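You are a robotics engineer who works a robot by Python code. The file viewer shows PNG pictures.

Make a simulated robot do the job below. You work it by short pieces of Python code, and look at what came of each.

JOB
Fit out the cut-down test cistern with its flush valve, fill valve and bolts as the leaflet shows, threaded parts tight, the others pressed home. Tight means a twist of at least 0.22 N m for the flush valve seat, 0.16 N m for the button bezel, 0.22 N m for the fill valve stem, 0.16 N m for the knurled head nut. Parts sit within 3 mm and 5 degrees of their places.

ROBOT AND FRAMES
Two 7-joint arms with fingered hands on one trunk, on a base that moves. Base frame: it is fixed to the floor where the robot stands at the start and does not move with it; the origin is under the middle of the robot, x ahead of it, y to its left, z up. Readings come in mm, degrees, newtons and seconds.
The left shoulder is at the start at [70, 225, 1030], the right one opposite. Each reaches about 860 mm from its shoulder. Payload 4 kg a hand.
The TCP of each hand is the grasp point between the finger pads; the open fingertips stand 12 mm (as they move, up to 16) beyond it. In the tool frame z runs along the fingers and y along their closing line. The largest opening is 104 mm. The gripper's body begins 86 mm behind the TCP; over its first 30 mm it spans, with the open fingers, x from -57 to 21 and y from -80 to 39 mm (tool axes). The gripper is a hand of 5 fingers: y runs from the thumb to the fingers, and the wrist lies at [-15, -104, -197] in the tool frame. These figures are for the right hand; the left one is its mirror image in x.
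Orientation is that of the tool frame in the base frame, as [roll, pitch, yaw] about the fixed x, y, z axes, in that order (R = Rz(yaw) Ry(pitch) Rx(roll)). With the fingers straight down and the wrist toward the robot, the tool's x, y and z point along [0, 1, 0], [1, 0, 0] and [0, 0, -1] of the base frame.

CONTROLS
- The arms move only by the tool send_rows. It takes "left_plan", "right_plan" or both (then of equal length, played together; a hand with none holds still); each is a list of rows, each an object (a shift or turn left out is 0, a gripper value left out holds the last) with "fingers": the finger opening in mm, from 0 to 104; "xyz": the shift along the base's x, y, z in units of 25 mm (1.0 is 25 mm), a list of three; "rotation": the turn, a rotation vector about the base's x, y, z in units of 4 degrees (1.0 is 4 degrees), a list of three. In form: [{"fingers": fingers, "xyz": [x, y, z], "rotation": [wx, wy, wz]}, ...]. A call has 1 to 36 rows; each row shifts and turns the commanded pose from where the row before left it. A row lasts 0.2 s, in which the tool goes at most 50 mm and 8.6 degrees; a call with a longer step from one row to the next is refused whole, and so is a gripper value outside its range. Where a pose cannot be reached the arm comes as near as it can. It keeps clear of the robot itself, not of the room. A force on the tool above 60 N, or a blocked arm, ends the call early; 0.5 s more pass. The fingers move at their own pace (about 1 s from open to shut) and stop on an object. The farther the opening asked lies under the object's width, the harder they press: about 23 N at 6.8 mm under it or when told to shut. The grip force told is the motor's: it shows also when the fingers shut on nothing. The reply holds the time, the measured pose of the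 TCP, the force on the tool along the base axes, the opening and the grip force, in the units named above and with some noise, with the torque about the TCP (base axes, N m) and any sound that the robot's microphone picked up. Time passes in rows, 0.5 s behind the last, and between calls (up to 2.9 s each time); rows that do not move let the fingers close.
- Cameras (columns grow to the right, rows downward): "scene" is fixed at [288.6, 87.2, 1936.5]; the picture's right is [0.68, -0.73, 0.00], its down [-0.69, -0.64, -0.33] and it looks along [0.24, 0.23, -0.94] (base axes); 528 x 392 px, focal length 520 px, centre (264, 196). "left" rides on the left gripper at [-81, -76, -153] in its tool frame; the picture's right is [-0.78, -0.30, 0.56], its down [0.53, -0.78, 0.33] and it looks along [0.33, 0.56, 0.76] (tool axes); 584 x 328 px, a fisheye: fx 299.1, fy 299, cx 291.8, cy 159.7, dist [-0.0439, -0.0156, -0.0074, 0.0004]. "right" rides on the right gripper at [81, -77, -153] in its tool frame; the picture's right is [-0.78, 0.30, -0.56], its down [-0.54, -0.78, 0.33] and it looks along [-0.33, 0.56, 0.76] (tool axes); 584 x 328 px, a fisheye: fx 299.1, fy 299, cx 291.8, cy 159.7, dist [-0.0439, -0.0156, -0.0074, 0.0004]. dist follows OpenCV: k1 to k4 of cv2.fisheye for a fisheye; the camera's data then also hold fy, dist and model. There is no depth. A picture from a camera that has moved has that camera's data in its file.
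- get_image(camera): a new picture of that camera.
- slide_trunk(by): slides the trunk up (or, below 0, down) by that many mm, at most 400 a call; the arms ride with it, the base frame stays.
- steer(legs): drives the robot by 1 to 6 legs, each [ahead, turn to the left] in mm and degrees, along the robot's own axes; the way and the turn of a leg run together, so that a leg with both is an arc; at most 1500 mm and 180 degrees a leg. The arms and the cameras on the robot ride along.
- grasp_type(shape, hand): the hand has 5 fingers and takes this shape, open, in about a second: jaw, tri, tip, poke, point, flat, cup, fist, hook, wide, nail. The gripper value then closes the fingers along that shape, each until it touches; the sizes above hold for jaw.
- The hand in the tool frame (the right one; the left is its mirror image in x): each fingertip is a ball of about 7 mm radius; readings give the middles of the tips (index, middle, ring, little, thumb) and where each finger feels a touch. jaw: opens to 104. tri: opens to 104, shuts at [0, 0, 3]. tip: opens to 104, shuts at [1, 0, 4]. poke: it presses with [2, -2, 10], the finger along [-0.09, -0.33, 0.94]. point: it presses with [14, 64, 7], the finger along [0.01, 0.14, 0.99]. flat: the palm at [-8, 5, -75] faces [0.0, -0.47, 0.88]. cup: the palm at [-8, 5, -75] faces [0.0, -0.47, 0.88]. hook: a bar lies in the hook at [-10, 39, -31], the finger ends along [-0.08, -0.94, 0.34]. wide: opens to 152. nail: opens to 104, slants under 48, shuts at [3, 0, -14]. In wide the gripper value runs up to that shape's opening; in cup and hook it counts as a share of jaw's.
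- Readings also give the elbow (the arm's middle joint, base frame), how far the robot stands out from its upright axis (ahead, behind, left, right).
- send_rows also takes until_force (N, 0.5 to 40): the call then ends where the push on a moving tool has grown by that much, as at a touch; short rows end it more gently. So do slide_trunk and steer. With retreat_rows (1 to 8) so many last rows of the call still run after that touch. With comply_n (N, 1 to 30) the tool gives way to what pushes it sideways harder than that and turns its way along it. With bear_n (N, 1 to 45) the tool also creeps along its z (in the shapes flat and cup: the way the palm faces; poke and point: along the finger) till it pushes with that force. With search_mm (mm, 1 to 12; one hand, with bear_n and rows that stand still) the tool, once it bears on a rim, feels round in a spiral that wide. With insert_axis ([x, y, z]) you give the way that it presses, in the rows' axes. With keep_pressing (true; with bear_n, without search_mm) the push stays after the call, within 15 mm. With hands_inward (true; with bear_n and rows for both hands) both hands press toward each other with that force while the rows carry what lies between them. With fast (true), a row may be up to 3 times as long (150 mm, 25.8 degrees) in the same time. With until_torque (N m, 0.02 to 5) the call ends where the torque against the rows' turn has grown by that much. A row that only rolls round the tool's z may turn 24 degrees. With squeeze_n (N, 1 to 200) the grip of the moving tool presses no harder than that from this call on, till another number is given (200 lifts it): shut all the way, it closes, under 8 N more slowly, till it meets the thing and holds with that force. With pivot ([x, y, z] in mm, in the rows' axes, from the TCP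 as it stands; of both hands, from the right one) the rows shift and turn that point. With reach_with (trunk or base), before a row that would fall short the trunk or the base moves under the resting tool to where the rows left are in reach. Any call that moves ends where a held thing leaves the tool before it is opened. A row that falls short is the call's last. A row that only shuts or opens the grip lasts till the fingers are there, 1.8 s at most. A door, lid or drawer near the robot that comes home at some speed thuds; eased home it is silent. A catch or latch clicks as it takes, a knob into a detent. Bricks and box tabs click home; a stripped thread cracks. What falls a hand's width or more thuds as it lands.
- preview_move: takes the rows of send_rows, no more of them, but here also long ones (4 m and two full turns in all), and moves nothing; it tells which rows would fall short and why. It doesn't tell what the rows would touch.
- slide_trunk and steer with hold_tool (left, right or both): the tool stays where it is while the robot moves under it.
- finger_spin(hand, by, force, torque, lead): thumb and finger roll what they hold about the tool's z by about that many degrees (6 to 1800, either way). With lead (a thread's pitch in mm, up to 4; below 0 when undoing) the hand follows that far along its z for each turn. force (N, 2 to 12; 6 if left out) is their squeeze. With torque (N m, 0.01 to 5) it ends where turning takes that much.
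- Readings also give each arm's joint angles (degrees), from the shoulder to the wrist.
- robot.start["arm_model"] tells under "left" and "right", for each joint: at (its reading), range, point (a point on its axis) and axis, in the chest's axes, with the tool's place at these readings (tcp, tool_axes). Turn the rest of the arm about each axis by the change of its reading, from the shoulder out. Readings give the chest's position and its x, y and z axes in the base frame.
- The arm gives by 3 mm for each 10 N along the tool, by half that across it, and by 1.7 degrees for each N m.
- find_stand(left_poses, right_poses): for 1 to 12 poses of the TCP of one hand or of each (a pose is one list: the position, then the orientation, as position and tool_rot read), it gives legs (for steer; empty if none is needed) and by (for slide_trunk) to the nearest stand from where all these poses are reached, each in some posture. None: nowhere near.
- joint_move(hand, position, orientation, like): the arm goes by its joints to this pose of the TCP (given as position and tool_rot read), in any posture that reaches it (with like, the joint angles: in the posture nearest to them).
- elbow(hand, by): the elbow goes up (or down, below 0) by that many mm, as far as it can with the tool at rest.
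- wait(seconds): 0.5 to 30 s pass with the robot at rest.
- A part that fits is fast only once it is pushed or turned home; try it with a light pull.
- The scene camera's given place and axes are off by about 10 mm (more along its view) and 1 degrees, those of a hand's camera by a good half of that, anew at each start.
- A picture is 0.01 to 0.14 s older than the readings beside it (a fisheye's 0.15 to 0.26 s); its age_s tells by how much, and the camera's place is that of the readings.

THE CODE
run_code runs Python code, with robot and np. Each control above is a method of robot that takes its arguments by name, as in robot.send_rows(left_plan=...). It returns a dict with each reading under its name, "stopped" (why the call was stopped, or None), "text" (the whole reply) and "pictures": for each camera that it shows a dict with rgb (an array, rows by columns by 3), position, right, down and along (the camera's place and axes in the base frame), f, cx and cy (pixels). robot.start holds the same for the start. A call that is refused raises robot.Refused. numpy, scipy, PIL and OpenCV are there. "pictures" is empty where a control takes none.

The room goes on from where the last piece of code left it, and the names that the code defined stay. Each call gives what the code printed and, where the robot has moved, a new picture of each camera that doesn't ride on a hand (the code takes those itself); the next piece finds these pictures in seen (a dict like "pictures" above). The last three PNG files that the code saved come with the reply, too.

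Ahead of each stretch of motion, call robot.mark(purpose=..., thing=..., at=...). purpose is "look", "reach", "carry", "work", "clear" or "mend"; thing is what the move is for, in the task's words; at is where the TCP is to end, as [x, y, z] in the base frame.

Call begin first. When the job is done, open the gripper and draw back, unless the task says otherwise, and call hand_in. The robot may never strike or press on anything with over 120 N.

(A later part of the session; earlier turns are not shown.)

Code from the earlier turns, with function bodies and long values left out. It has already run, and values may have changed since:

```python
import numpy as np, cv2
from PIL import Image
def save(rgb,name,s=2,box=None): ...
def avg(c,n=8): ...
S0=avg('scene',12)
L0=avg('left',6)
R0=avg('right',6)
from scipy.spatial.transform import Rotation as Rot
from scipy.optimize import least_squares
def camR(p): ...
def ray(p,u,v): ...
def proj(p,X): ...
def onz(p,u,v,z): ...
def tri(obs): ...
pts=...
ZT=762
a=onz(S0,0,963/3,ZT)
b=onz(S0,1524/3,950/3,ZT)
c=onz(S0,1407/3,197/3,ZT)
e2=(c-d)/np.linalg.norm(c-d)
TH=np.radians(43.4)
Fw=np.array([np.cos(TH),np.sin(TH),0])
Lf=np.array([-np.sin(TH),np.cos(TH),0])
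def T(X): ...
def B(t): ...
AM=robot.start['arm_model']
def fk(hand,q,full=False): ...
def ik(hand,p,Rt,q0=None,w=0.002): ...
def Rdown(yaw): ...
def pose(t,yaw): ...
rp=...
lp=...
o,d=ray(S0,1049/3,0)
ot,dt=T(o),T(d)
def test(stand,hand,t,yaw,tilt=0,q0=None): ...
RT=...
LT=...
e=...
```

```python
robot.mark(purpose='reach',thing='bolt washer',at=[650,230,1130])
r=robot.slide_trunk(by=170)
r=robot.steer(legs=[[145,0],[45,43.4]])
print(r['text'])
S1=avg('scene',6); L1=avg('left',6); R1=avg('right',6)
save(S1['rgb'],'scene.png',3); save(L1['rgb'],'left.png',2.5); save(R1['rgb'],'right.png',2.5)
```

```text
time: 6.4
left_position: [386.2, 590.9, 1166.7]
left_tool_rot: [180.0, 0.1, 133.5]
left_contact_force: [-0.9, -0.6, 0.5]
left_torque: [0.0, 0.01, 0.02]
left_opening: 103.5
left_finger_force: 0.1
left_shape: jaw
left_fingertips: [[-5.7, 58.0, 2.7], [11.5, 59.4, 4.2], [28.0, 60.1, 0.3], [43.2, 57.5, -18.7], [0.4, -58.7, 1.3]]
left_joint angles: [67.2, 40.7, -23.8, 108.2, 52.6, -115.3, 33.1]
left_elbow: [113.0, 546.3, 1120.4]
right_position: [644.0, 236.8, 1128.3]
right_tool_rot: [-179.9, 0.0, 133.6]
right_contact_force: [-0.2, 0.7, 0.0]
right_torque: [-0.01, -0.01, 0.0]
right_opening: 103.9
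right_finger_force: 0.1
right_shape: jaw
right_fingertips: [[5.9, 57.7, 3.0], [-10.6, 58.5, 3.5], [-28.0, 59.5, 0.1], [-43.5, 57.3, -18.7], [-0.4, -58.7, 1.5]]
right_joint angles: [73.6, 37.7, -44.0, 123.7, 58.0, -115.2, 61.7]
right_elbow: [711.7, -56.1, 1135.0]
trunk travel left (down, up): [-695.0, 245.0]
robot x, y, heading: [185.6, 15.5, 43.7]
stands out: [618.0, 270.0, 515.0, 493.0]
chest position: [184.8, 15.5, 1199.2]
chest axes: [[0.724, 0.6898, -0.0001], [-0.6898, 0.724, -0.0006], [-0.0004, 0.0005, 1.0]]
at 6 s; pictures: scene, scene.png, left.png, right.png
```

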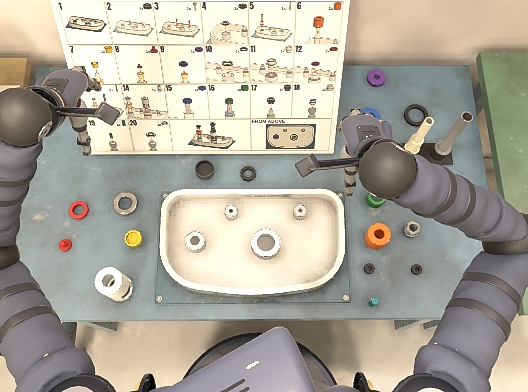

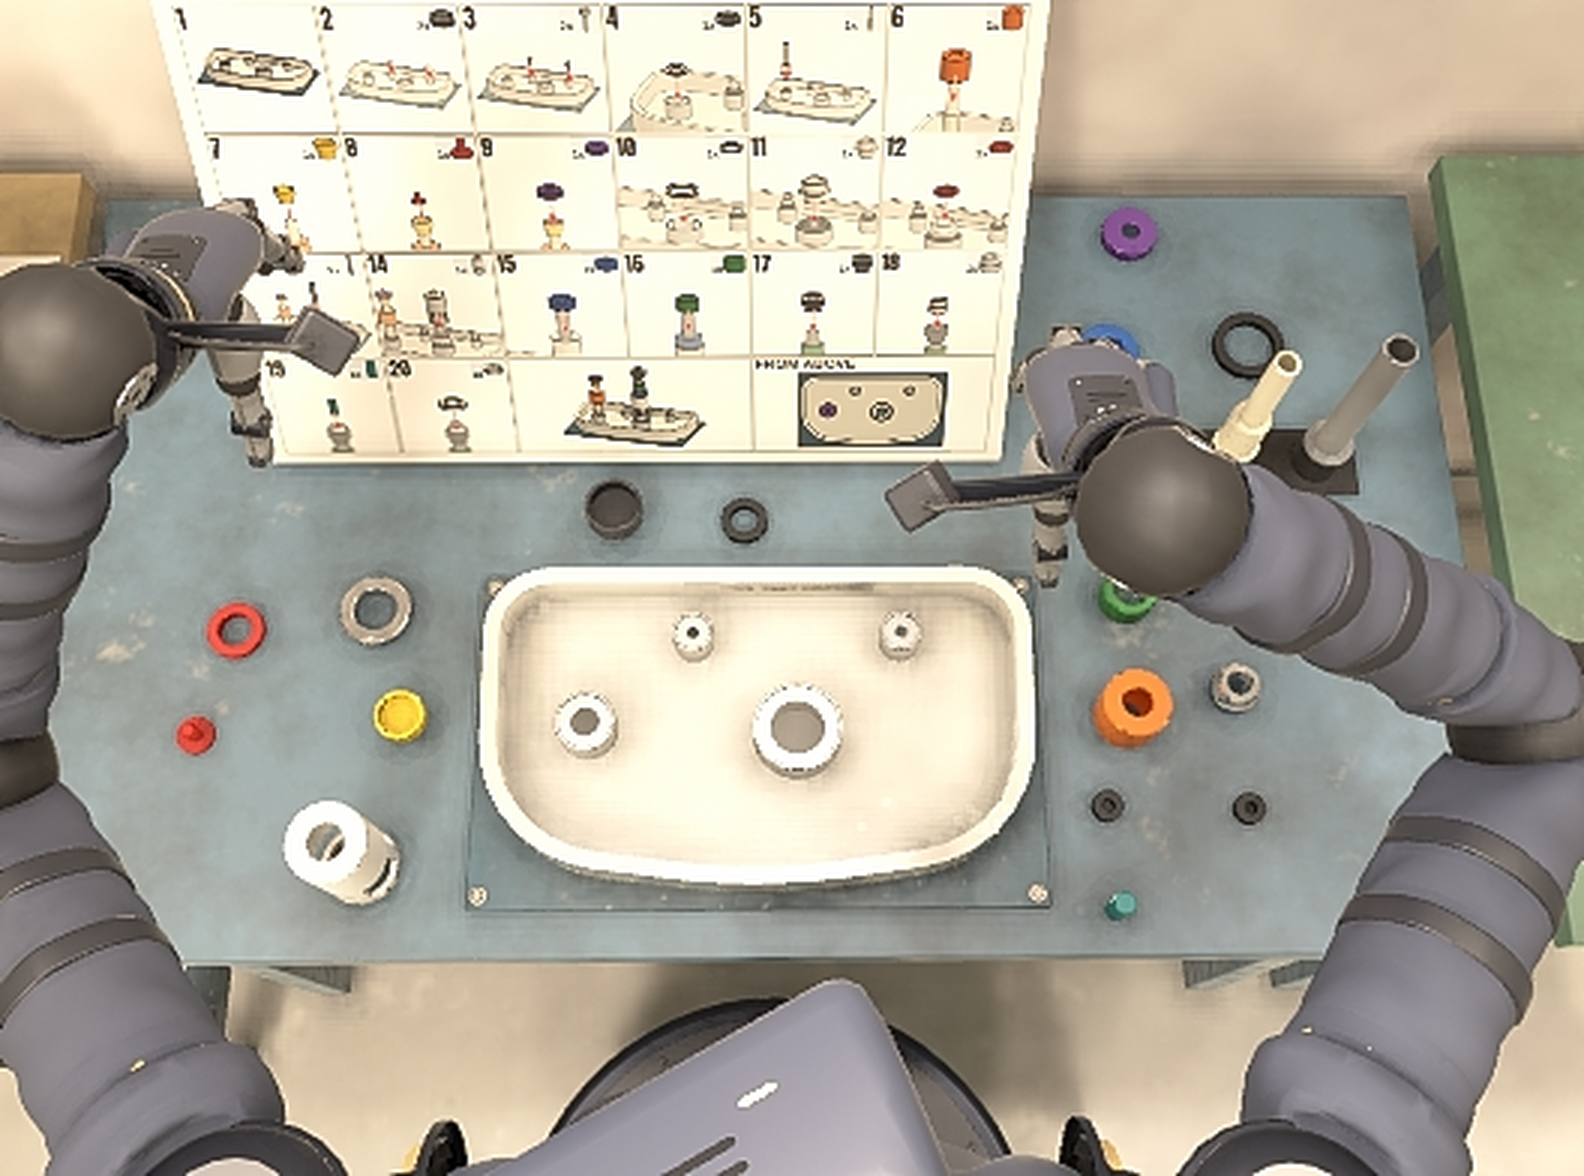

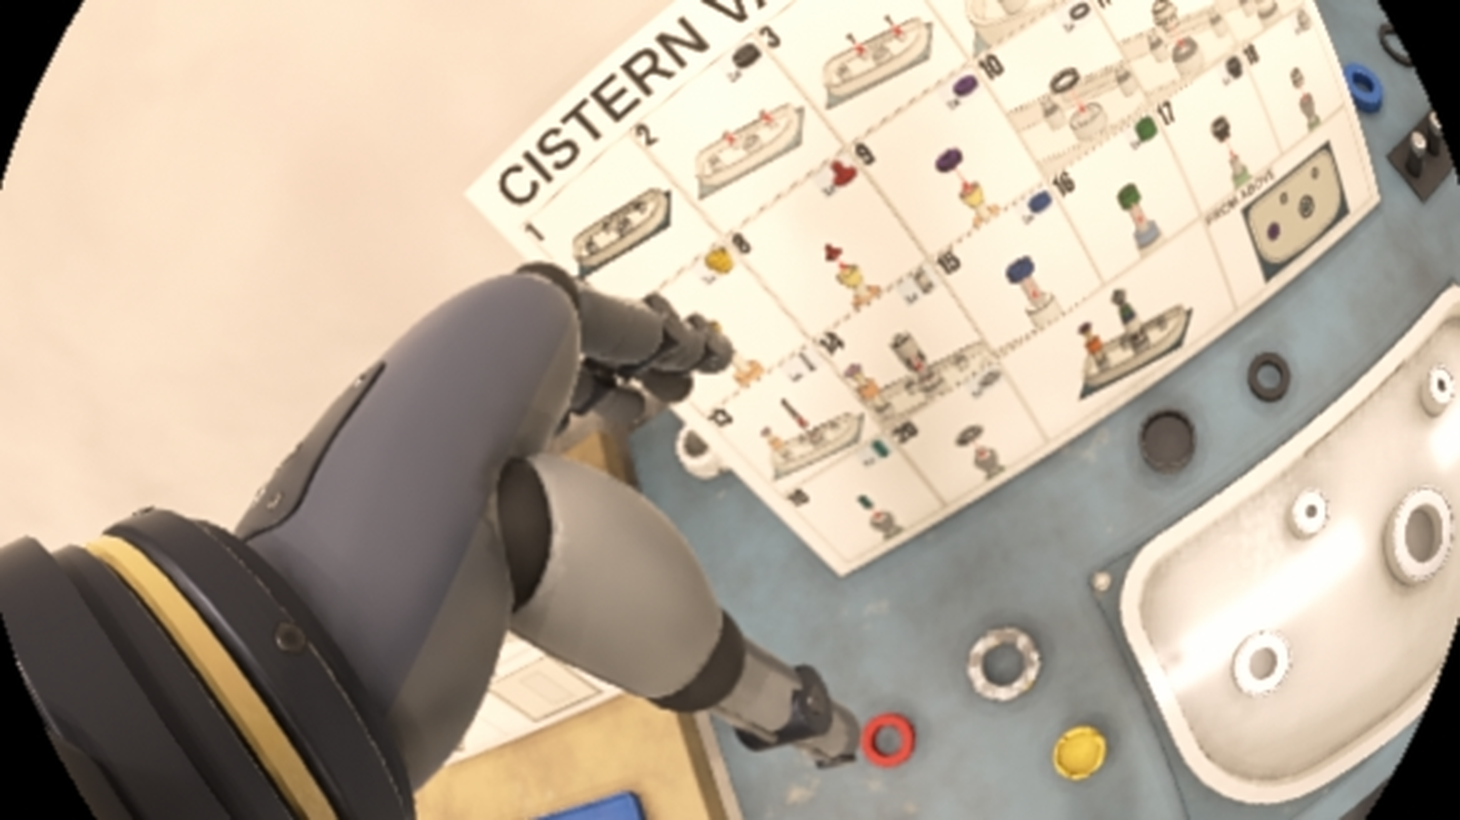

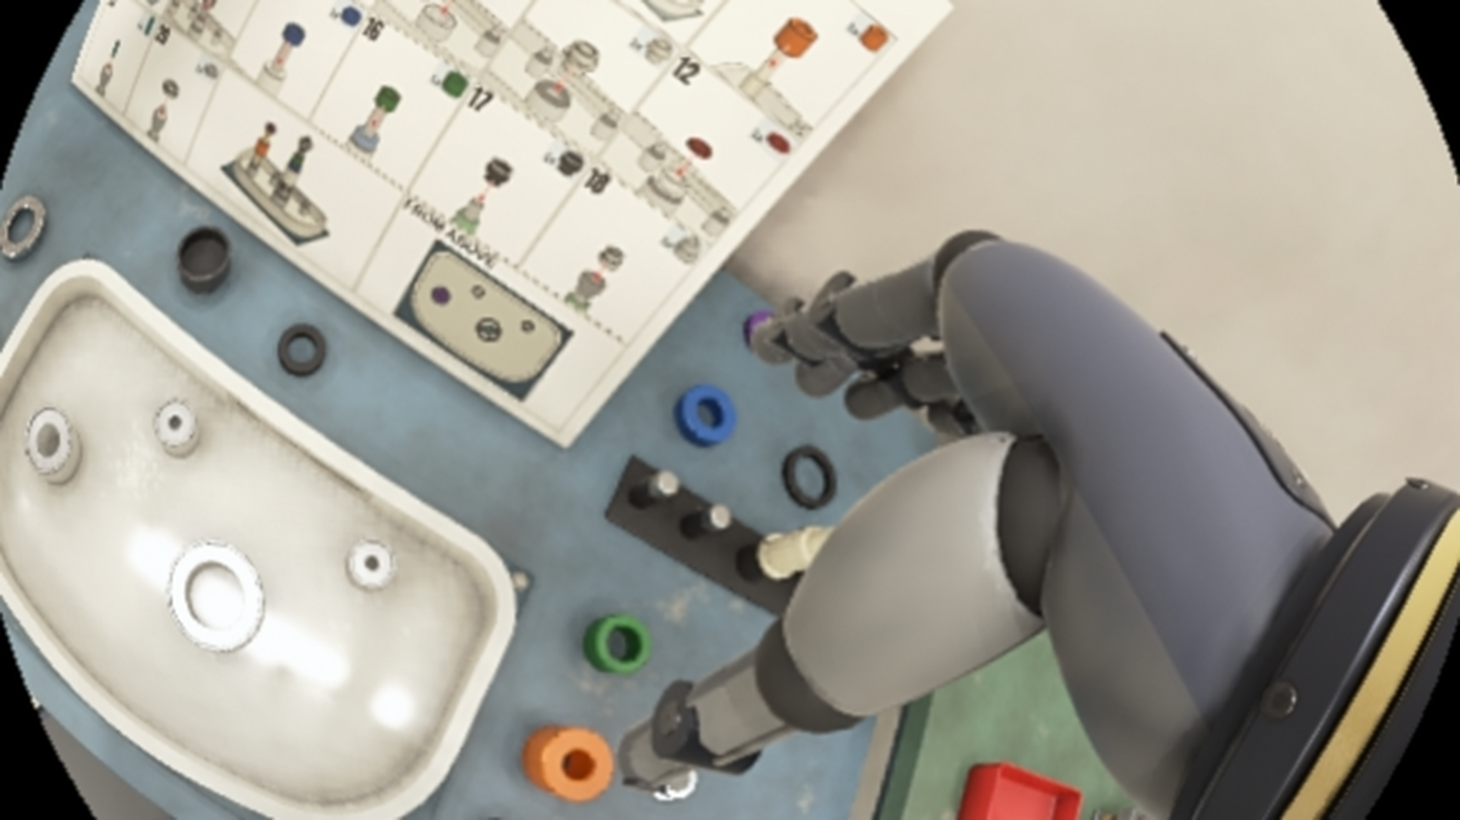

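```python
def warp(p,O,ex,ey,W,H,res):
    uu,vv=np.meshgrid(np.arange(W)+.5,np.arange(H)+.5)
    X=O+uu[...,None]*res*ex+vv[...,None]*res*ey
    uv=proj(p,X)-0.5
    return cv2.remap(p['rgb'],uv[...,0].astype(np.float32),uv[...,1].astype(np.float32),cv2.INTER_LANCZOS4)
up=B([213,0,358]); up/=np.linalg.norm(up)
O=B([797,295,762])+up*430
for n,p in (('a',L1),('b',R1)):
    Image.fromarray(warp(p,O,-Lf,-up,1600,1130,0.385)).save(n+'.png')
```

```text
at 6 s; pictures: a.png, b.png
```

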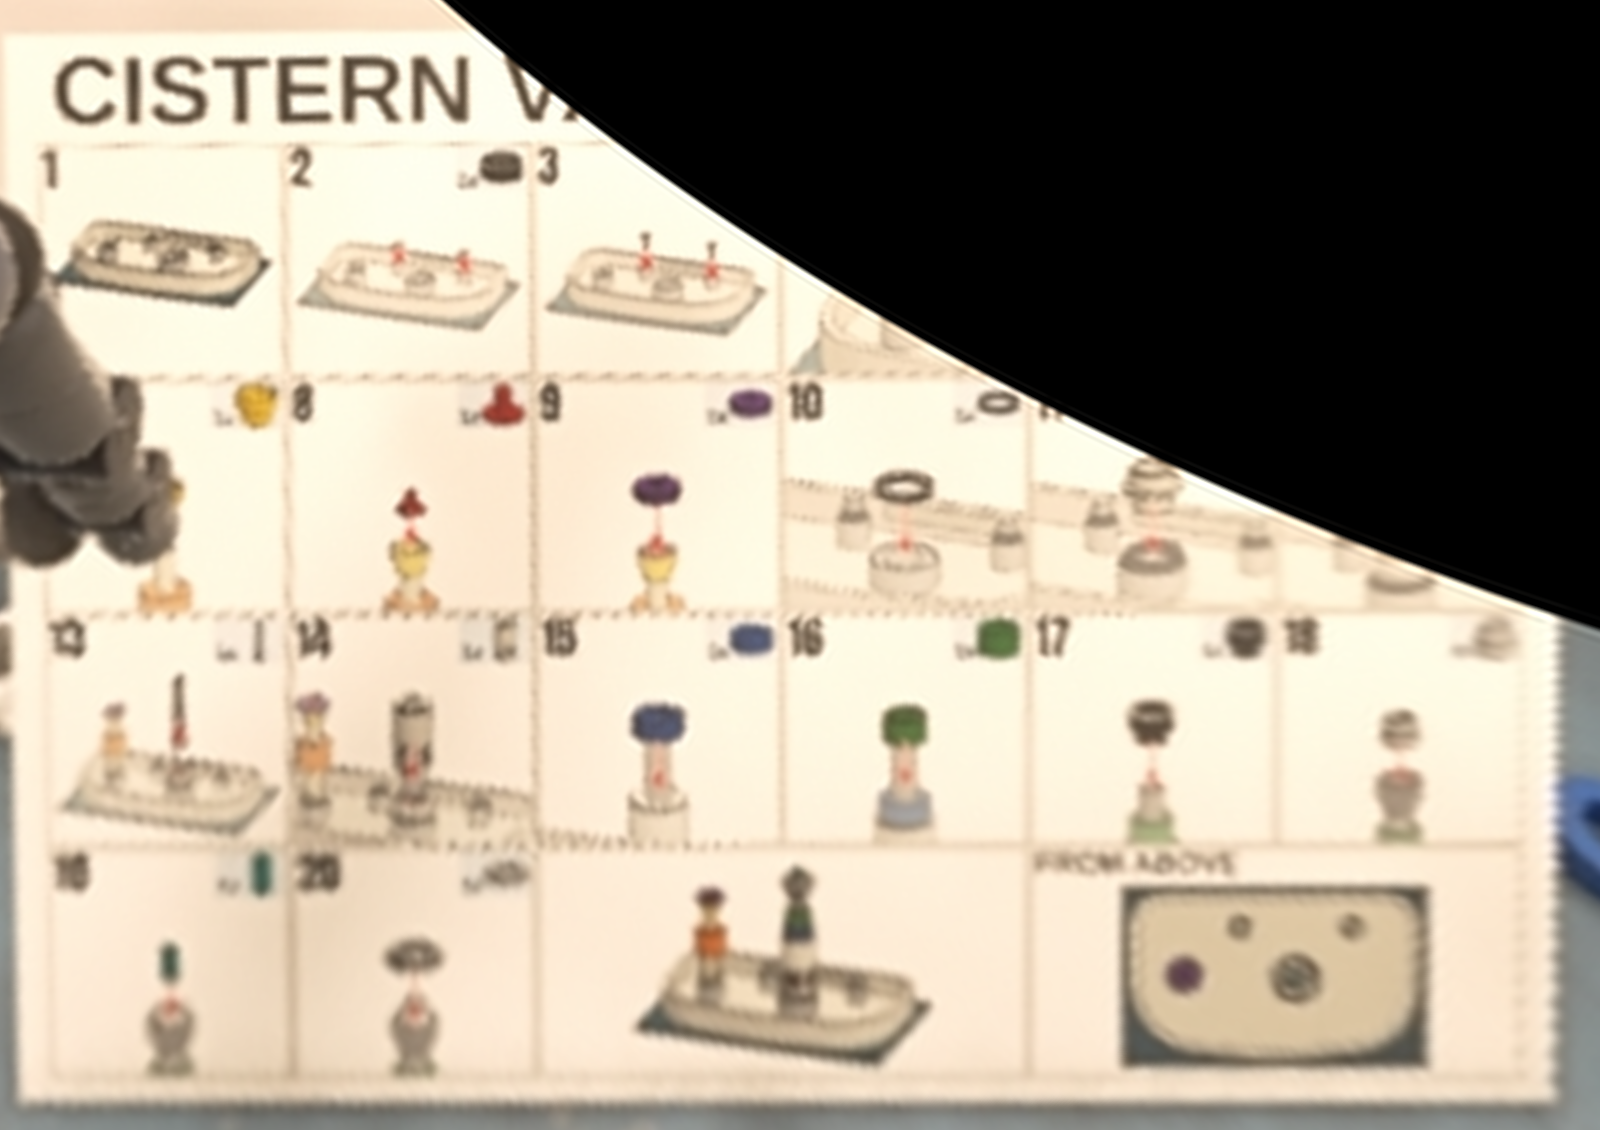

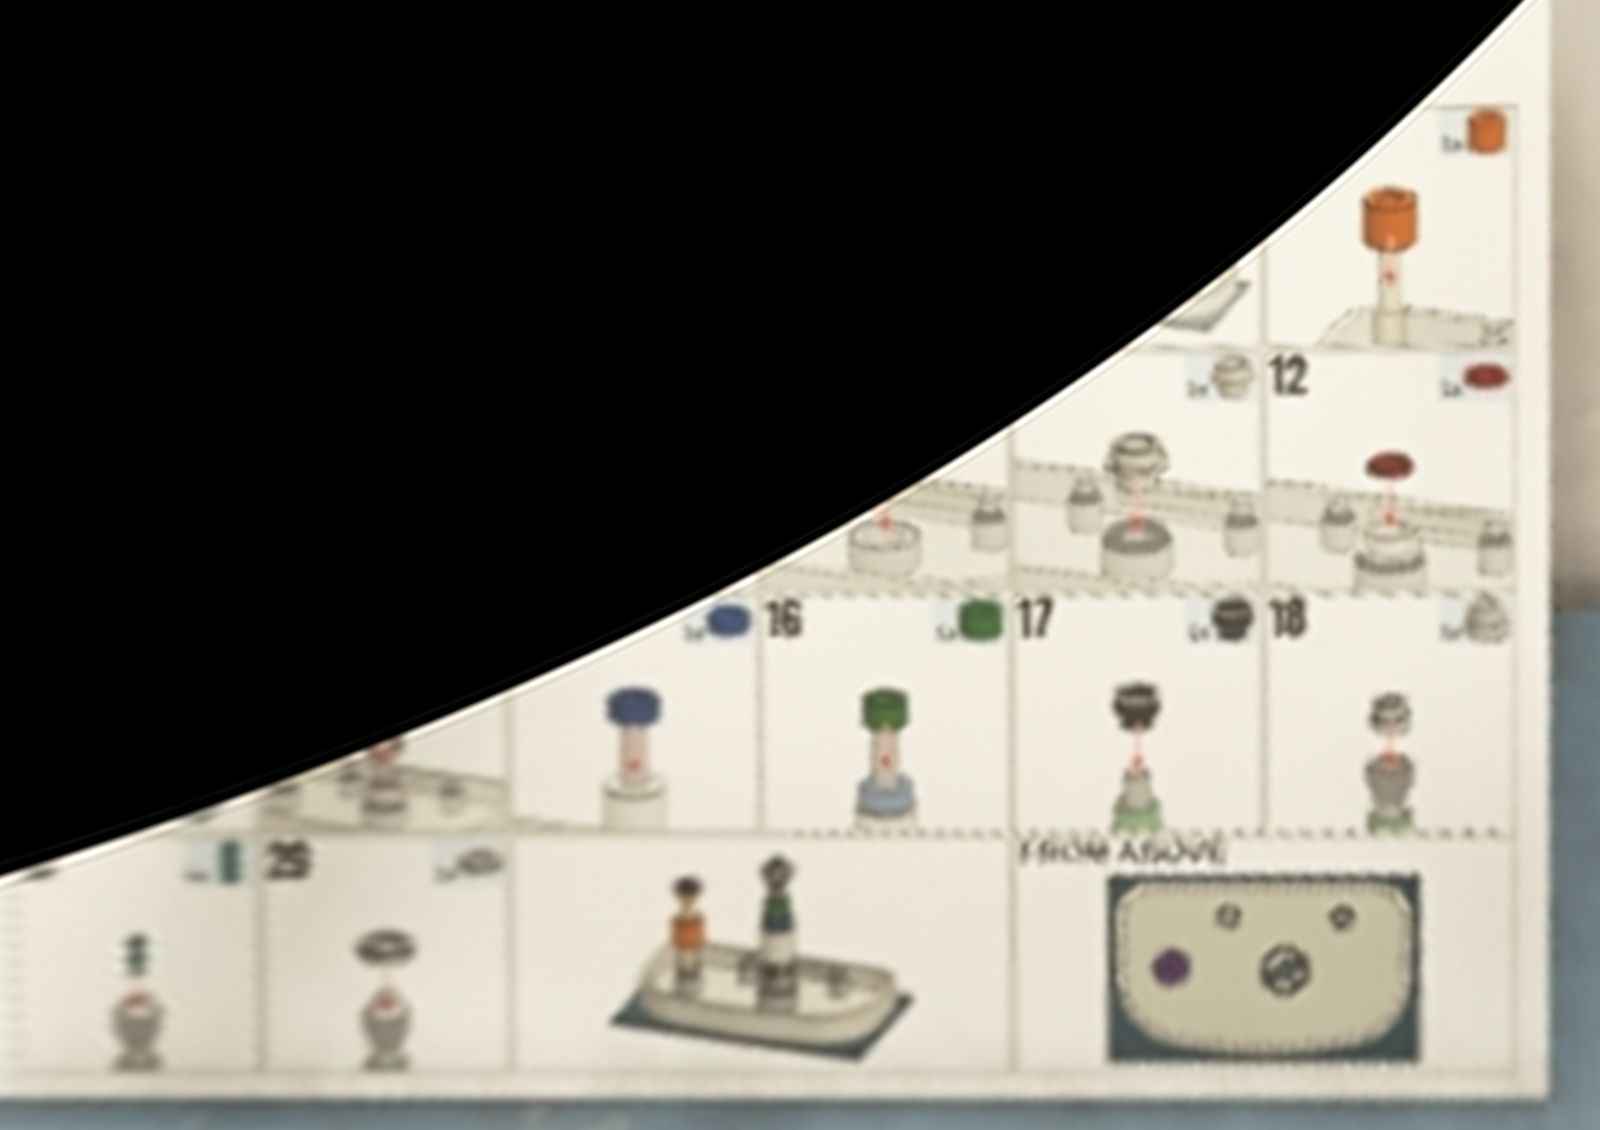

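```python
def avg(c,n=6):
    acc=0; ps=[]
    for i in range(n):
        p=robot.get_image(camera=c)['pictures'][c]; ps.append(p)
        acc=acc+p['rgb'].astype(float)
    p=dict(p); p['rgb']=np.clip(acc/n+.5,0,255).astype(np.uint8)
    p['position']=np.mean([q['position'] for q in ps],0)
    U,_,Vt=np.linalg.svd(np.mean([camR(q) for q in ps],0)); M=U@Vt
    p['right'],p['down'],p['along']=M[:,0],M[:,1],M[:,2]
    p['cam']=c; p['sd']=np.std([q['position'] for q in ps],0)
    return p
L1=avg('left',8); R1=avg('right',8); print(L1['sd'],R1['sd'])
S0['cam']='scene';S1['cam']='scene';L0['cam']='left';R0['cam']='right'
CAL={c:np.zeros(6) for c in ('scene','left','right')}
def cor(p,cal=None,extra=None):
    c=CAL[p['cam']] if cal is None else cal
    if extra is None: extra=p.get('extra',np.zeros(6))
    c=c+extra
    q=dict(p); M=camR(p); q['position']=p['position']+M@c[:3]
    M=M@Rot.from_rotvec(np.radians(c[3:])).as_matrix()
    q['right'],q['down'],q['along']=M[:,0],M[:,1],M[:,2]
    return q
V={'S':S1,'L0':L0,'R0':R0,'L1':L1,'R1':R1}
OBS={}
def ob(n,**k):
    for v,(u,w) in k.items():
        s=3 if v=='S' else 2.5
        OBS.setdefault(n,{})[v]=(u/s,w/s,0.5)
ob('wash1',S=(1107,803),L0=(1196,287),R0=(280,133))
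ob('wash2',S=(1249,806),L0=(1212,138),R0=(454,129))
ob('teal',S=(1123,903),L0=(1319,285),R0=(291,220))
ob('screwFR',S=(1038,892),L0=(1286,404),R0=(182,244))
ob('orange',S=(1138,702),L0=(1078,204),R1=(577,764))
ob('green',S=(1131,586),L0=(942,196),R1=(622,645))
ob('blue',S=(1108,349),L0=(706,193),R1=(709,411))
ob('purple',S=(1131,231),L0=(626,169))
ob('b1',S=(901,631),L0=(897,484),R1=(372,563),L1=(1441,384))
ob('b2',S=(693,632),L0=(786,764),R1=(175,422),L1=(1312,511))
ob('bossC',S=(797,727),L0=(972,680),R1=(216,595),L1=(1424,534))
ob('bossL',S=(585,721),R1=(48,440),L1=(1263,661))
ob('bolt1',S=(1094,439),L0=(765,203),R1=(666,483),L1=(1418,141))
ob('bolt2',S=(1157,439),L0=(789,144),R1=(720,516))
ob('leafBR',S=(1001,459),L0=(759,320),R1=(568,446),L1=(1380,202))
ob('leafBL',S=(273,462),R1=(72,82),L1=(842,575))
ob('wash3',S=(744,519),R1=(302,349),L1=(1269,376))
ob('gasket',S=(1247,343),L0=(751,86),R1=(810,476))
ob('red',S=(236,629),L1=(888,740))
ob('bezel',S=(375,608),R1=(21,226),L1=(1004,662))
ob('yellow',S=(399,713),L1=(1080,752))
PT={}
def BA(verbose=True):
    global PT
    names=[n for n in OBS if len(OBS[n])>=2]; vs=[v for v in V if V[v]['cam']!='scene' and any(v in OBS[n] for n in names)]
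    X0=[PT[n] if n in PT else tri([(cor(V[v]),o[0],o[1]) for v,o in OBS[n].items()])[0] for n in names]
    x0=np.r_[CAL['scene'],CAL['left'],CAL['right'],np.zeros(6*len(vs)),np.ravel(X0)]
    byv={v:[(i,OBS[n][v]) for i,n in enumerate(names) if v in OBS[n]] for v in V}
    byv={v:(np.array([i for i,_ in l]),np.array([o for _,o in l])) for v,l in byv.items() if l}
    def un(x): return {'scene':x[:6],'left':x[6:12],'right':x[12:18]},{v:x[18+6*i:24+6*i] for i,v in enumerate(vs)},x[18+6*len(vs):].reshape(-1,3)
    def f(x,det=False):
        cal,ex,X=un(x); res=[]; D={}
        for v,(ii,o) in byv.items():
            q=cor(V[v],cal[V[v]['cam']],ex.get(v,np.zeros(6)))
            e=proj(q,X[ii])-o[:,:2]; D[v]={names[i]:np.round(ee,2) for i,ee in zip(ii,e)}
            e=e/o[:,2:3]; e=e/(1+(e/2.5)**2)**.25; res.append(e.ravel())
        if det: return D
        res.append(cal['scene']/[6,6,10,.7,.7,.7])
        for c in ('left','right'): res.append(cal[c]/[3.5,3.5,5,.45,.45,.45])
        for v in vs: res.append(ex[v]/np.array([.25,.25,.25,.04,.04,.04])/V[v].get('nz',1))
        for g in EXTRA: res.append(np.ravel(g(cal,dict(zip(names,X)))))
        return np.concatenate(res)
    s=least_squares(f,x0,x_scale='jac')
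    cal,ex,X=un(s.x); cov=np.sqrt(np.diag(np.linalg.inv(s.jac.T@s.jac))); sc,_,sX=un(cov)
    for c in cal: CAL[c]=cal[c].copy()
    for v in vs: V[v]['extra']=ex[v].copy()
    PT.update(dict(zip(names,X)))
    D=f(s.x,True)
    print('cost',round(2*s.cost,1),'n',len(s.fun)-len(s.x))
    for c in cal: print(c,np.round(cal[c],2).tolist(),'+-',np.round(sc[c],2).tolist())
    if verbose:
        for n,x,sx in zip(names,X,sX): print(n,T(x),'+-',sx,{v:round(float(np.linalg.norm(D[v][n])),1) for v in OBS[n]})
EXTRA=[]
BA()
```

```text
[0. 0. 0.] [0. 0. 0.]
cost 45.3 n 67
scene [-6.59, -3.89, -7.2, -0.14, 0.05, -0.14] +- [4.36, 4.87, 4.47, 0.25, 0.24, 0.23]
left [-1.89, 0.89, -8.6, -0.34, -0.27, 0.18] +- [2.25, 2.31, 3.41, 0.29, 0.19, 0.21]
right [-2.07, 4.03, 7.32, -0.27, -0.04, -0.2] +- [2.5, 2.4, 3.34, 0.27, 0.28, 0.2]
wash1 [ 508.4 -372.8  764.1] +- [3.9 2.5 4.6] {'S': 0.6, 'L0': 0.3, 'R0': 0.2}
wash2 [ 506.3 -481.   764.3] +- [4.4 3.  4.6] {'S': 0.3, 'L0': 0.4, 'R0': 0.3}
teal [ 430.7 -373.8  794.9] +- [3.5 2.4 4.4] {'S': 0.8, 'L0': 0.2, 'R0': 0.3}
screwFR [ 441.9 -315.1  767.1] +- [3.3 2.2 4.6] {'S': 0.0, 'L0': 0.0, 'R0': 0.0}
orange [ 578.9 -392.   804.5] +- [4.4 2.8 5.3] {'S': 0.4, 'L0': 0.4, 'R1': 0.3}
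green [ 674.5 -397.7  788.8] +- [5.1 2.9 5.6] {'S': 0.9, 'L0': 0.1, 'R1': 0.5}
blue [ 894.1 -400.   771.4] +- [7.  3.7 6.5] {'S': 0.4, 'L0': 0.8, 'R1': 0.5}
purple [1007.4 -426.6  773.4] +- [7.9 4.3 6.5] {'S': 0.1, 'L0': 0.1}
b1 [ 635.2 -214.8  806.4] +- [3.9 2.3 5.4] {'S': 0.3, 'L0': 0.1, 'R1': 0.4, 'L1': 0.3}
b2 [634.5 -55.  807.6] +- [3.2 2.3 5.2] {'S': 0.6, 'L0': 0.4, 'R1': 0.2, 'L1': 0.1}
bossC [ 560.3 -134.8  803.5] +- [3.1 2.  5.4] {'S': 0.2, 'L0': 0.2, 'R1': 0.3, 'L1': 0.3}
bossL [565.8  24.3 805.6] +- [2.7 2.1 5.7] {'S': 0.4, 'R1': 0.5, 'L1': 0.5}
bolt1 [ 795.5 -374.3  806.3] +- [5.6 3.1 5.2] {'S': 0.1, 'L0': 0.1, 'R1': 0.1, 'L1': 0.0}
bolt2 [ 795.3 -424.8  806.7] +- [6.  3.3 5.6] {'S': 0.2, 'L0': 0.2, 'R1': 0.5}
leafBR [ 797.4 -303.7  764.2] +- [5.5 3.1 5.7] {'S': 0.7, 'L0': 0.6, 'R1': 0.7, 'L1': 0.9}
leafBL [801.8 299.2 751. ] +- [3.6 5.2 8.1] {'S': 0.2, 'R1': 0.1, 'L1': 0.1}
wash3 [744.4 -93.2 763.7] +- [4.2 2.8 6. ] {'S': 0.1, 'R1': 0.2, 'L1': 0.1}
gasket [ 900.8 -518.3  768.1] +- [7.5 3.9 6.3] {'S': 0.3, 'L0': 0.1, 'R1': 0.2}
red [651.4 308.2 766.2] +- [3.  4.5 9.5] {'S': 0.0, 'L1': 0.0}
bezel [668.1 198.7 766.3] +- [3.  3.3 6.8] {'S': 0.4, 'R1': 0.3, 'L1': 0.3}
yellow [577.3 168.7 785.2] +- [2.6 2.7 7.6] {'S': 0.1, 'L1': 0.1}
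at 6 s; pictures: none, as the robot has not moved
```

```python
def state(r=None):
    global ST
    if r is not None: ST=r
    return ST
ST=r
def toolpose(h,r=None):
    r=ST if r is None else r
    return np.array(r[h+'_position'],float),Rot.from_euler('xyz',r[h+'_tool_rot'],degrees=True).as_matrix()
# nominal mounts
MOUNT={}
for h,p in (('left',L1),('right',R1)):
    P_,R_=toolpose(h); MOUNT[h]=(R_.T@(p['position']-P_),R_.T@camR(p)); print(h,MOUNT[h][0],np.round(MOUNT[h][1].T,3).tolist())
for h,p in (('left',L0),('right',R0)):
    P_,R_=toolpose(h,robot.start); print(h,R_.T@(p['position']-P_),np.round((R_.T@camR(p)).T,3).tolist())
g=robot.get_image(camera='right'); print(g.keys()); print(g['text'])
def overlay(p,curves,name,s=4,box=None,corr=True):
    q=cor(p) if corr else p
    H,W=p['rgb'].shape[:2]; box=box or (0,0,W,H); box=[int(b) for b in box]
    im=np.array(Image.fromarray(p['rgb']).crop(box).resize((int((box[2]-box[0])*s),int((box[3]-box[1])*s)),Image.LANCZOS))
    for cv in curves:
        uv=(proj(q,cv)-box[:2])*s-.5
        for a in uv.reshape(-1,2): cv2.circle(im,(int(round(a[0])),int(round(a[1]))),1,(255,0,255),-1)
    if name: Image.fromarray(im).save(name)
    return im
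def ball(p,c,r=7):
    d=c-cor(p)['position']; d/=np.linalg.norm(d); a=np.cross(d,[0,1,0.1]); a/=np.linalg.norm(a); b=np.cross(d,a)
    t=np.linspace(0,2*np.pi,24,endpoint=False)[:,None]; return c+r*(np.cos(t)*a+np.sin(t)*b)
for h,p,box in (('left',L1,(220,90,370,320)),('right',R1,(230,90,400,328))):
    P_,R_=toolpose(h)
    overlay(p,[ball(p,P_+R_@np.array(f)) for f in ST[h+'_fingertips']],h+'.png',6,box)
```

```text
left [ -82.7  -76.  -151.8] [[-0.776, -0.294, 0.558], [0.533, -0.778, 0.331], [0.337, 0.555, 0.761]]
right [  81.3  -78.4 -153.2] [[-0.775, 0.295, -0.559], [-0.536, -0.776, 0.333], [-0.335, 0.558, 0.759]]
left [ -81.5  -76.2 -154.9] [[-0.776, -0.296, 0.557], [0.533, -0.779, 0.329], [0.337, 0.552, 0.763]]
right [  81.3  -76.7 -151.4] [[-0.775, 0.297, -0.557], [-0.535, -0.778, 0.33], [-0.336, 0.554, 0.762]]
dict_keys(['stopped', 'text', 'taken', 'pictures'])
taken
at 6 s; pictures: left.png, right.png
```

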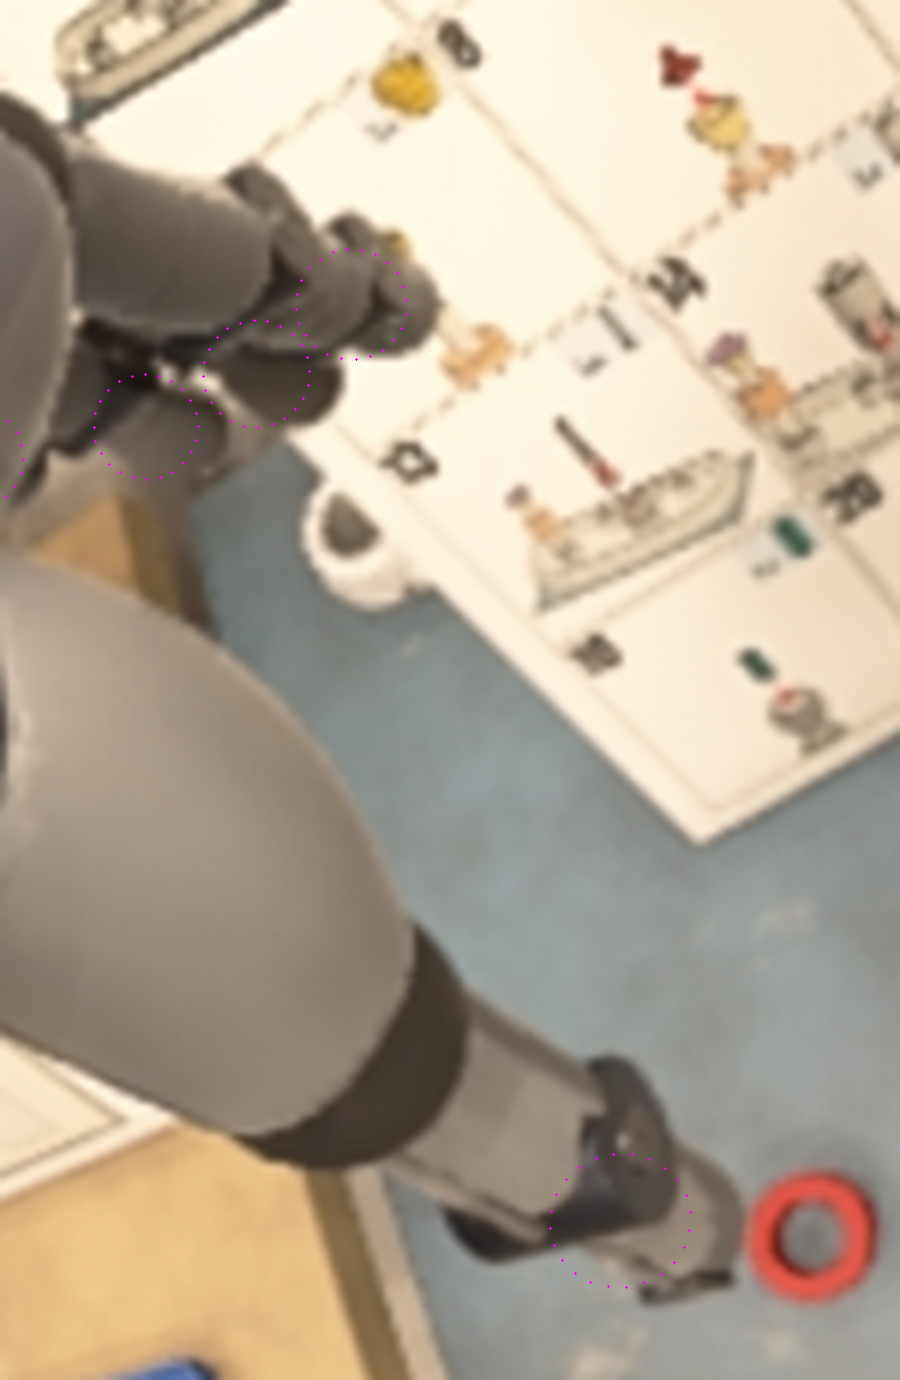

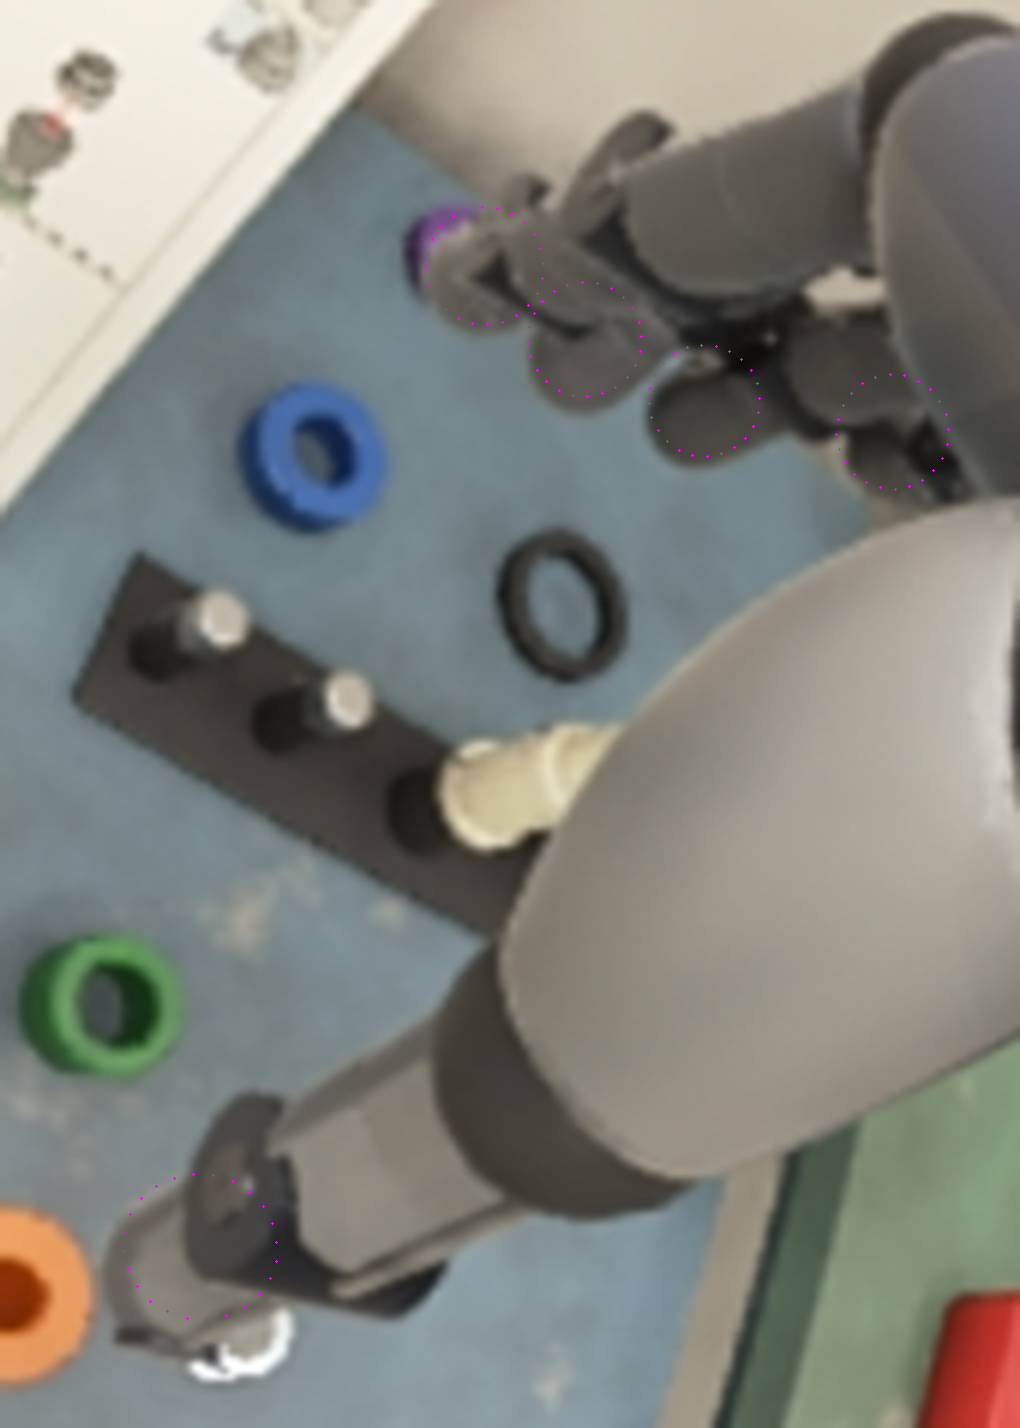

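```python
def orth(M):
    U,_,Vt=np.linalg.svd(M); return U@Vt
MOUNT={'right':(np.array([81.3,-76.7,-152.8]),orth(np.array([[-0.7755,0.2960,-0.558],[-0.5352,-0.7772,0.331],[-0.335,0.5555,0.761]]).T)),
       'left':(np.array([-81.3,-76.3,-152.8]),orth(np.array([[-0.7755,-0.2960,0.558],[0.5345,-0.7775,0.331],[0.335,0.5552,0.761]]).T))}
def toolcam(h):
    p=dict(V['R1' if h=='right' else 'L1']); p['position']=MOUNT[h][0]; M=MOUNT[h][1]
    p['right'],p['down'],p['along']=M[:,0],M[:,1],M[:,2]; p['extra']=np.zeros(6); return p
FT={'right':[(np.array(ST['right_fingertips'][i]),np.array(uv)/6+(230,90),s) for i,uv,s in [(0,(478,272),1),(1,(583,354),1),(2,(703,410),1),(3,(893,437),1.5),(4,(183,1260),2)]],
    'left':[(np.array(ST['left_fingertips'][i]),np.array(uv)/6+(220,90),s) for i,uv,s in [(0,(383,301),1),(1,(290,372),1),(2,(176,426),1),(4,(672,1226),2)]]}
TC={h:toolcam(h) for h in FT}
def gft(cal,X):
    return np.concatenate([(proj(cor(TC[h],cal[h]),f)-uv)/s for h in FT for f,uv,s in FT[h]])
EXTRA=[gft]
BA(); print(gft(CAL,None))
```

```text
cost 52.7 n 85
scene [-6.87, -4.74, -9.41, -0.09, 0.03, -0.27] +- [4.32, 4.82, 2.35, 0.24, 0.21, 0.13]
left [-4.94, 0.63, -7.89, -0.38, -0.19, 0.03] +- [0.77, 1.09, 1.6, 0.25, 0.16, 0.11]
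right [-1.22, 4.52, 7.35, 0.05, -0.06, -0.16] +- [0.99, 0.85, 1.37, 0.2, 0.24, 0.09]
wash1 [ 510.8 -373.3  764. ] +- [2.  1.  2.6] {'S': 0.6, 'L0': 0.3, 'R0': 0.2}
wash2 [ 508.9 -481.8  764.4] +- [2.4 1.2 2.5] {'S': 0.4, 'L0': 0.4, 'R0': 0.3}
teal [ 432.8 -374.6  794.4] +- [1.8 0.9 2.4] {'S': 0.9, 'L0': 0.2, 'R0': 0.2}
screwFR [ 444.  -315.6  766.6] +- [1.7 0.9 2.6] {'S': 0.0, 'L0': 0.1, 'R0': 0.1}
orange [ 581.3 -391.7  805.3] +- [2.5 1.2 3.7] {'S': 0.6, 'L0': 0.4, 'R1': 0.4}
green [ 677.1 -397.3  789.3] +- [3.1 1.2 3.9] {'S': 0.9, 'L0': 0.1, 'R1': 0.6}
blue [ 897.9 -399.7  770.8] +- [4.4 2.  4.7] {'S': 0.4, 'L0': 0.8, 'R1': 0.5}
purple [1012.  -426.2  772.3] +- [4.9 2.5 4.6] {'S': 0.1, 'L0': 0.1}
b1 [ 637.2 -214.2  807.2] +- [2.  1.1 3.4] {'S': 0.3, 'L0': 0.2, 'R1': 0.4, 'L1': 0.3}
b2 [636.3 -54.2 807.8] +- [1.6 1.4 3.1] {'S': 0.6, 'L0': 0.3, 'R1': 0.2, 'L1': 0.1}
bossC [ 562.2 -134.4  804. ] +- [1.5 1.  3.5] {'S': 0.2, 'L0': 0.3, 'R1': 0.4, 'L1': 0.4}
bossL [567.3  25.2 805.1] +- [1.4 1.4 3.8] {'S': 0.4, 'R1': 0.5, 'L1': 0.5}
bolt1 [ 798.4 -373.8  806.6] +- [3.1 1.4 3.2] {'S': 0.1, 'L0': 0.1, 'R1': 0.1, 'L1': 0.2}
bolt2 [ 798.4 -424.5  806.8] +- [3.6 1.4 3.7] {'S': 0.2, 'L0': 0.2, 'R1': 0.4}
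leafBR [ 800.2 -303.1  764.4] +- [3.1 1.6 3.6] {'S': 0.7, 'L0': 0.6, 'R1': 0.7, 'L1': 0.9}
leafBL [802.1 300.  753.9] +- [2.  4.  5.9] {'S': 0.2, 'R1': 0.0, 'L1': 0.2}
wash3 [746.5 -92.2 764.1] +- [2.3 1.7 3.9] {'S': 0.1, 'R1': 0.2, 'L1': 0.1}
gasket [ 904.9 -518.3  767.5] +- [4.6 1.8 4.3] {'S': 0.2, 'L0': 0.1, 'R1': 0.2}
red [652.4 309.7 766.3] +- [1.9 3.8 8.2] {'S': 0.0, 'L1': 0.0}
bezel [669.3 200.  767.2] +- [1.6 2.4 4.8] {'S': 0.3, 'R1': 0.3, 'L1': 0.3}
yellow [578.5 169.9 785.2] +- [1.5 2.  6. ] {'S': 0.1, 'L1': 0.1}
[ 0.3  0.7 -0.4 -0.7 -0.3  0.1 -0.3  0.6  0.7  0.3  0.1  0.3 -0.6  0.  -0.1 -0.1 -0.8 -0.6]
at 6 s; pictures: none, as the robot has not moved
```

```python
robot.mark(purpose='reach',thing='bolt washer',at=list(B([511,-373,830])))
r=state(robot.grasp_type(shape='nail',hand='right'))
print(r['text'])
p=avg('right',4); save(p['rgb'],'right.png',2.5)
for y in (-90,-60,-30,0,30,60,90):
    print(y,test((145.5,-116.3,0.3,1199),'right',(511,-373,765),y))
```

```text
time: 7.3
left_position: [386.7, 590.5, 1166.9]
left_tool_rot: [180.0, 0.1, 133.5]
left_contact_force: [-0.4, 0.2, -0.1]
left_torque: [-0.01, -0.01, -0.02]
left_opening: 103.5
left_finger_force: 0.0
left_shape: jaw
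left_fingertips: [[-5.7, 58.0, 2.7], [11.5, 59.4, 4.2], [28.0, 60.1, 0.3], [43.2, 57.5, -18.7], [0.4, -58.7, 1.3]]
left_joint angles: [67.2, 40.7, -23.8, 108.1, 52.6, -115.3, 33.1]
left_elbow: [113.0, 546.3, 1120.4]
right_position: [645.3, 235.0, 1127.7]
right_tool_rot: [-179.9, 0.0, 133.6]
right_contact_force: [0.4, 0.1, 0.5]
right_torque: [0.04, -0.01, -0.01]
right_opening: 103.4
right_finger_force: 0.0
right_shape: nail
right_fingertips: [[-0.4, 58.4, 3.1], [-9.6, -2.7, -43.6], [-24.9, -6.8, -50.4], [-35.8, -8.6, -54.5], [-0.4, -58.7, 1.5]]
right_joint angles: [73.6, 37.7, -44.0, 123.7, 58.0, -115.2, 61.7]
right_elbow: [711.7, -56.1, 1135.0]
trunk travel left (down, up): [-695.0, 245.0]
robot x, y, heading: [185.6, 15.5, 43.7]
stands out: [618.0, 270.0, 514.0, 494.0]
chest position: [185.3, 15.1, 1199.2]
chest axes: [[0.7242, 0.6896, -0.0001], [-0.6896, 0.7242, 0.0], [0.0001, 0.0001, 1.0]]
-90 (array([  55.6,   44.2,  -97. ,  116. ,   45.9, -111. ,  168.4]), np.float64(0.024429864207314887))
-60 (array([  10.7,   42.2,  -50.7,  124.6,    0. , -111.4,  111.1]), np.float64(0.02017247431280893))
-30 (array([  1.4,  51.2, -45.2, 129.9,  -2.5, -88.1,  88.4]), np.float64(0.024255688512616037))
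0 (array([  5.3,  66.2, -51.8, 130. ,   4.5, -60.4,  73.6]), np.float64(0.0074414277665530056))
30 (array([  9.5,  73.8, -53.7, 124.9,  24.5, -34.8,  39.2]), np.float64(0.005125631657839998))
60 (array([ 12.1,  72.7, -49.5, 116.4,  74.9, -33. , -29.6]), np.float64(0.0019535028920536416))
90 (array([ 15.4,  64.5, -43.3, 107. ,  93.8, -57.2, -70.5]), np.float64(0.0012272659643295359))
at 7 s; pictures: scene, right.png
```

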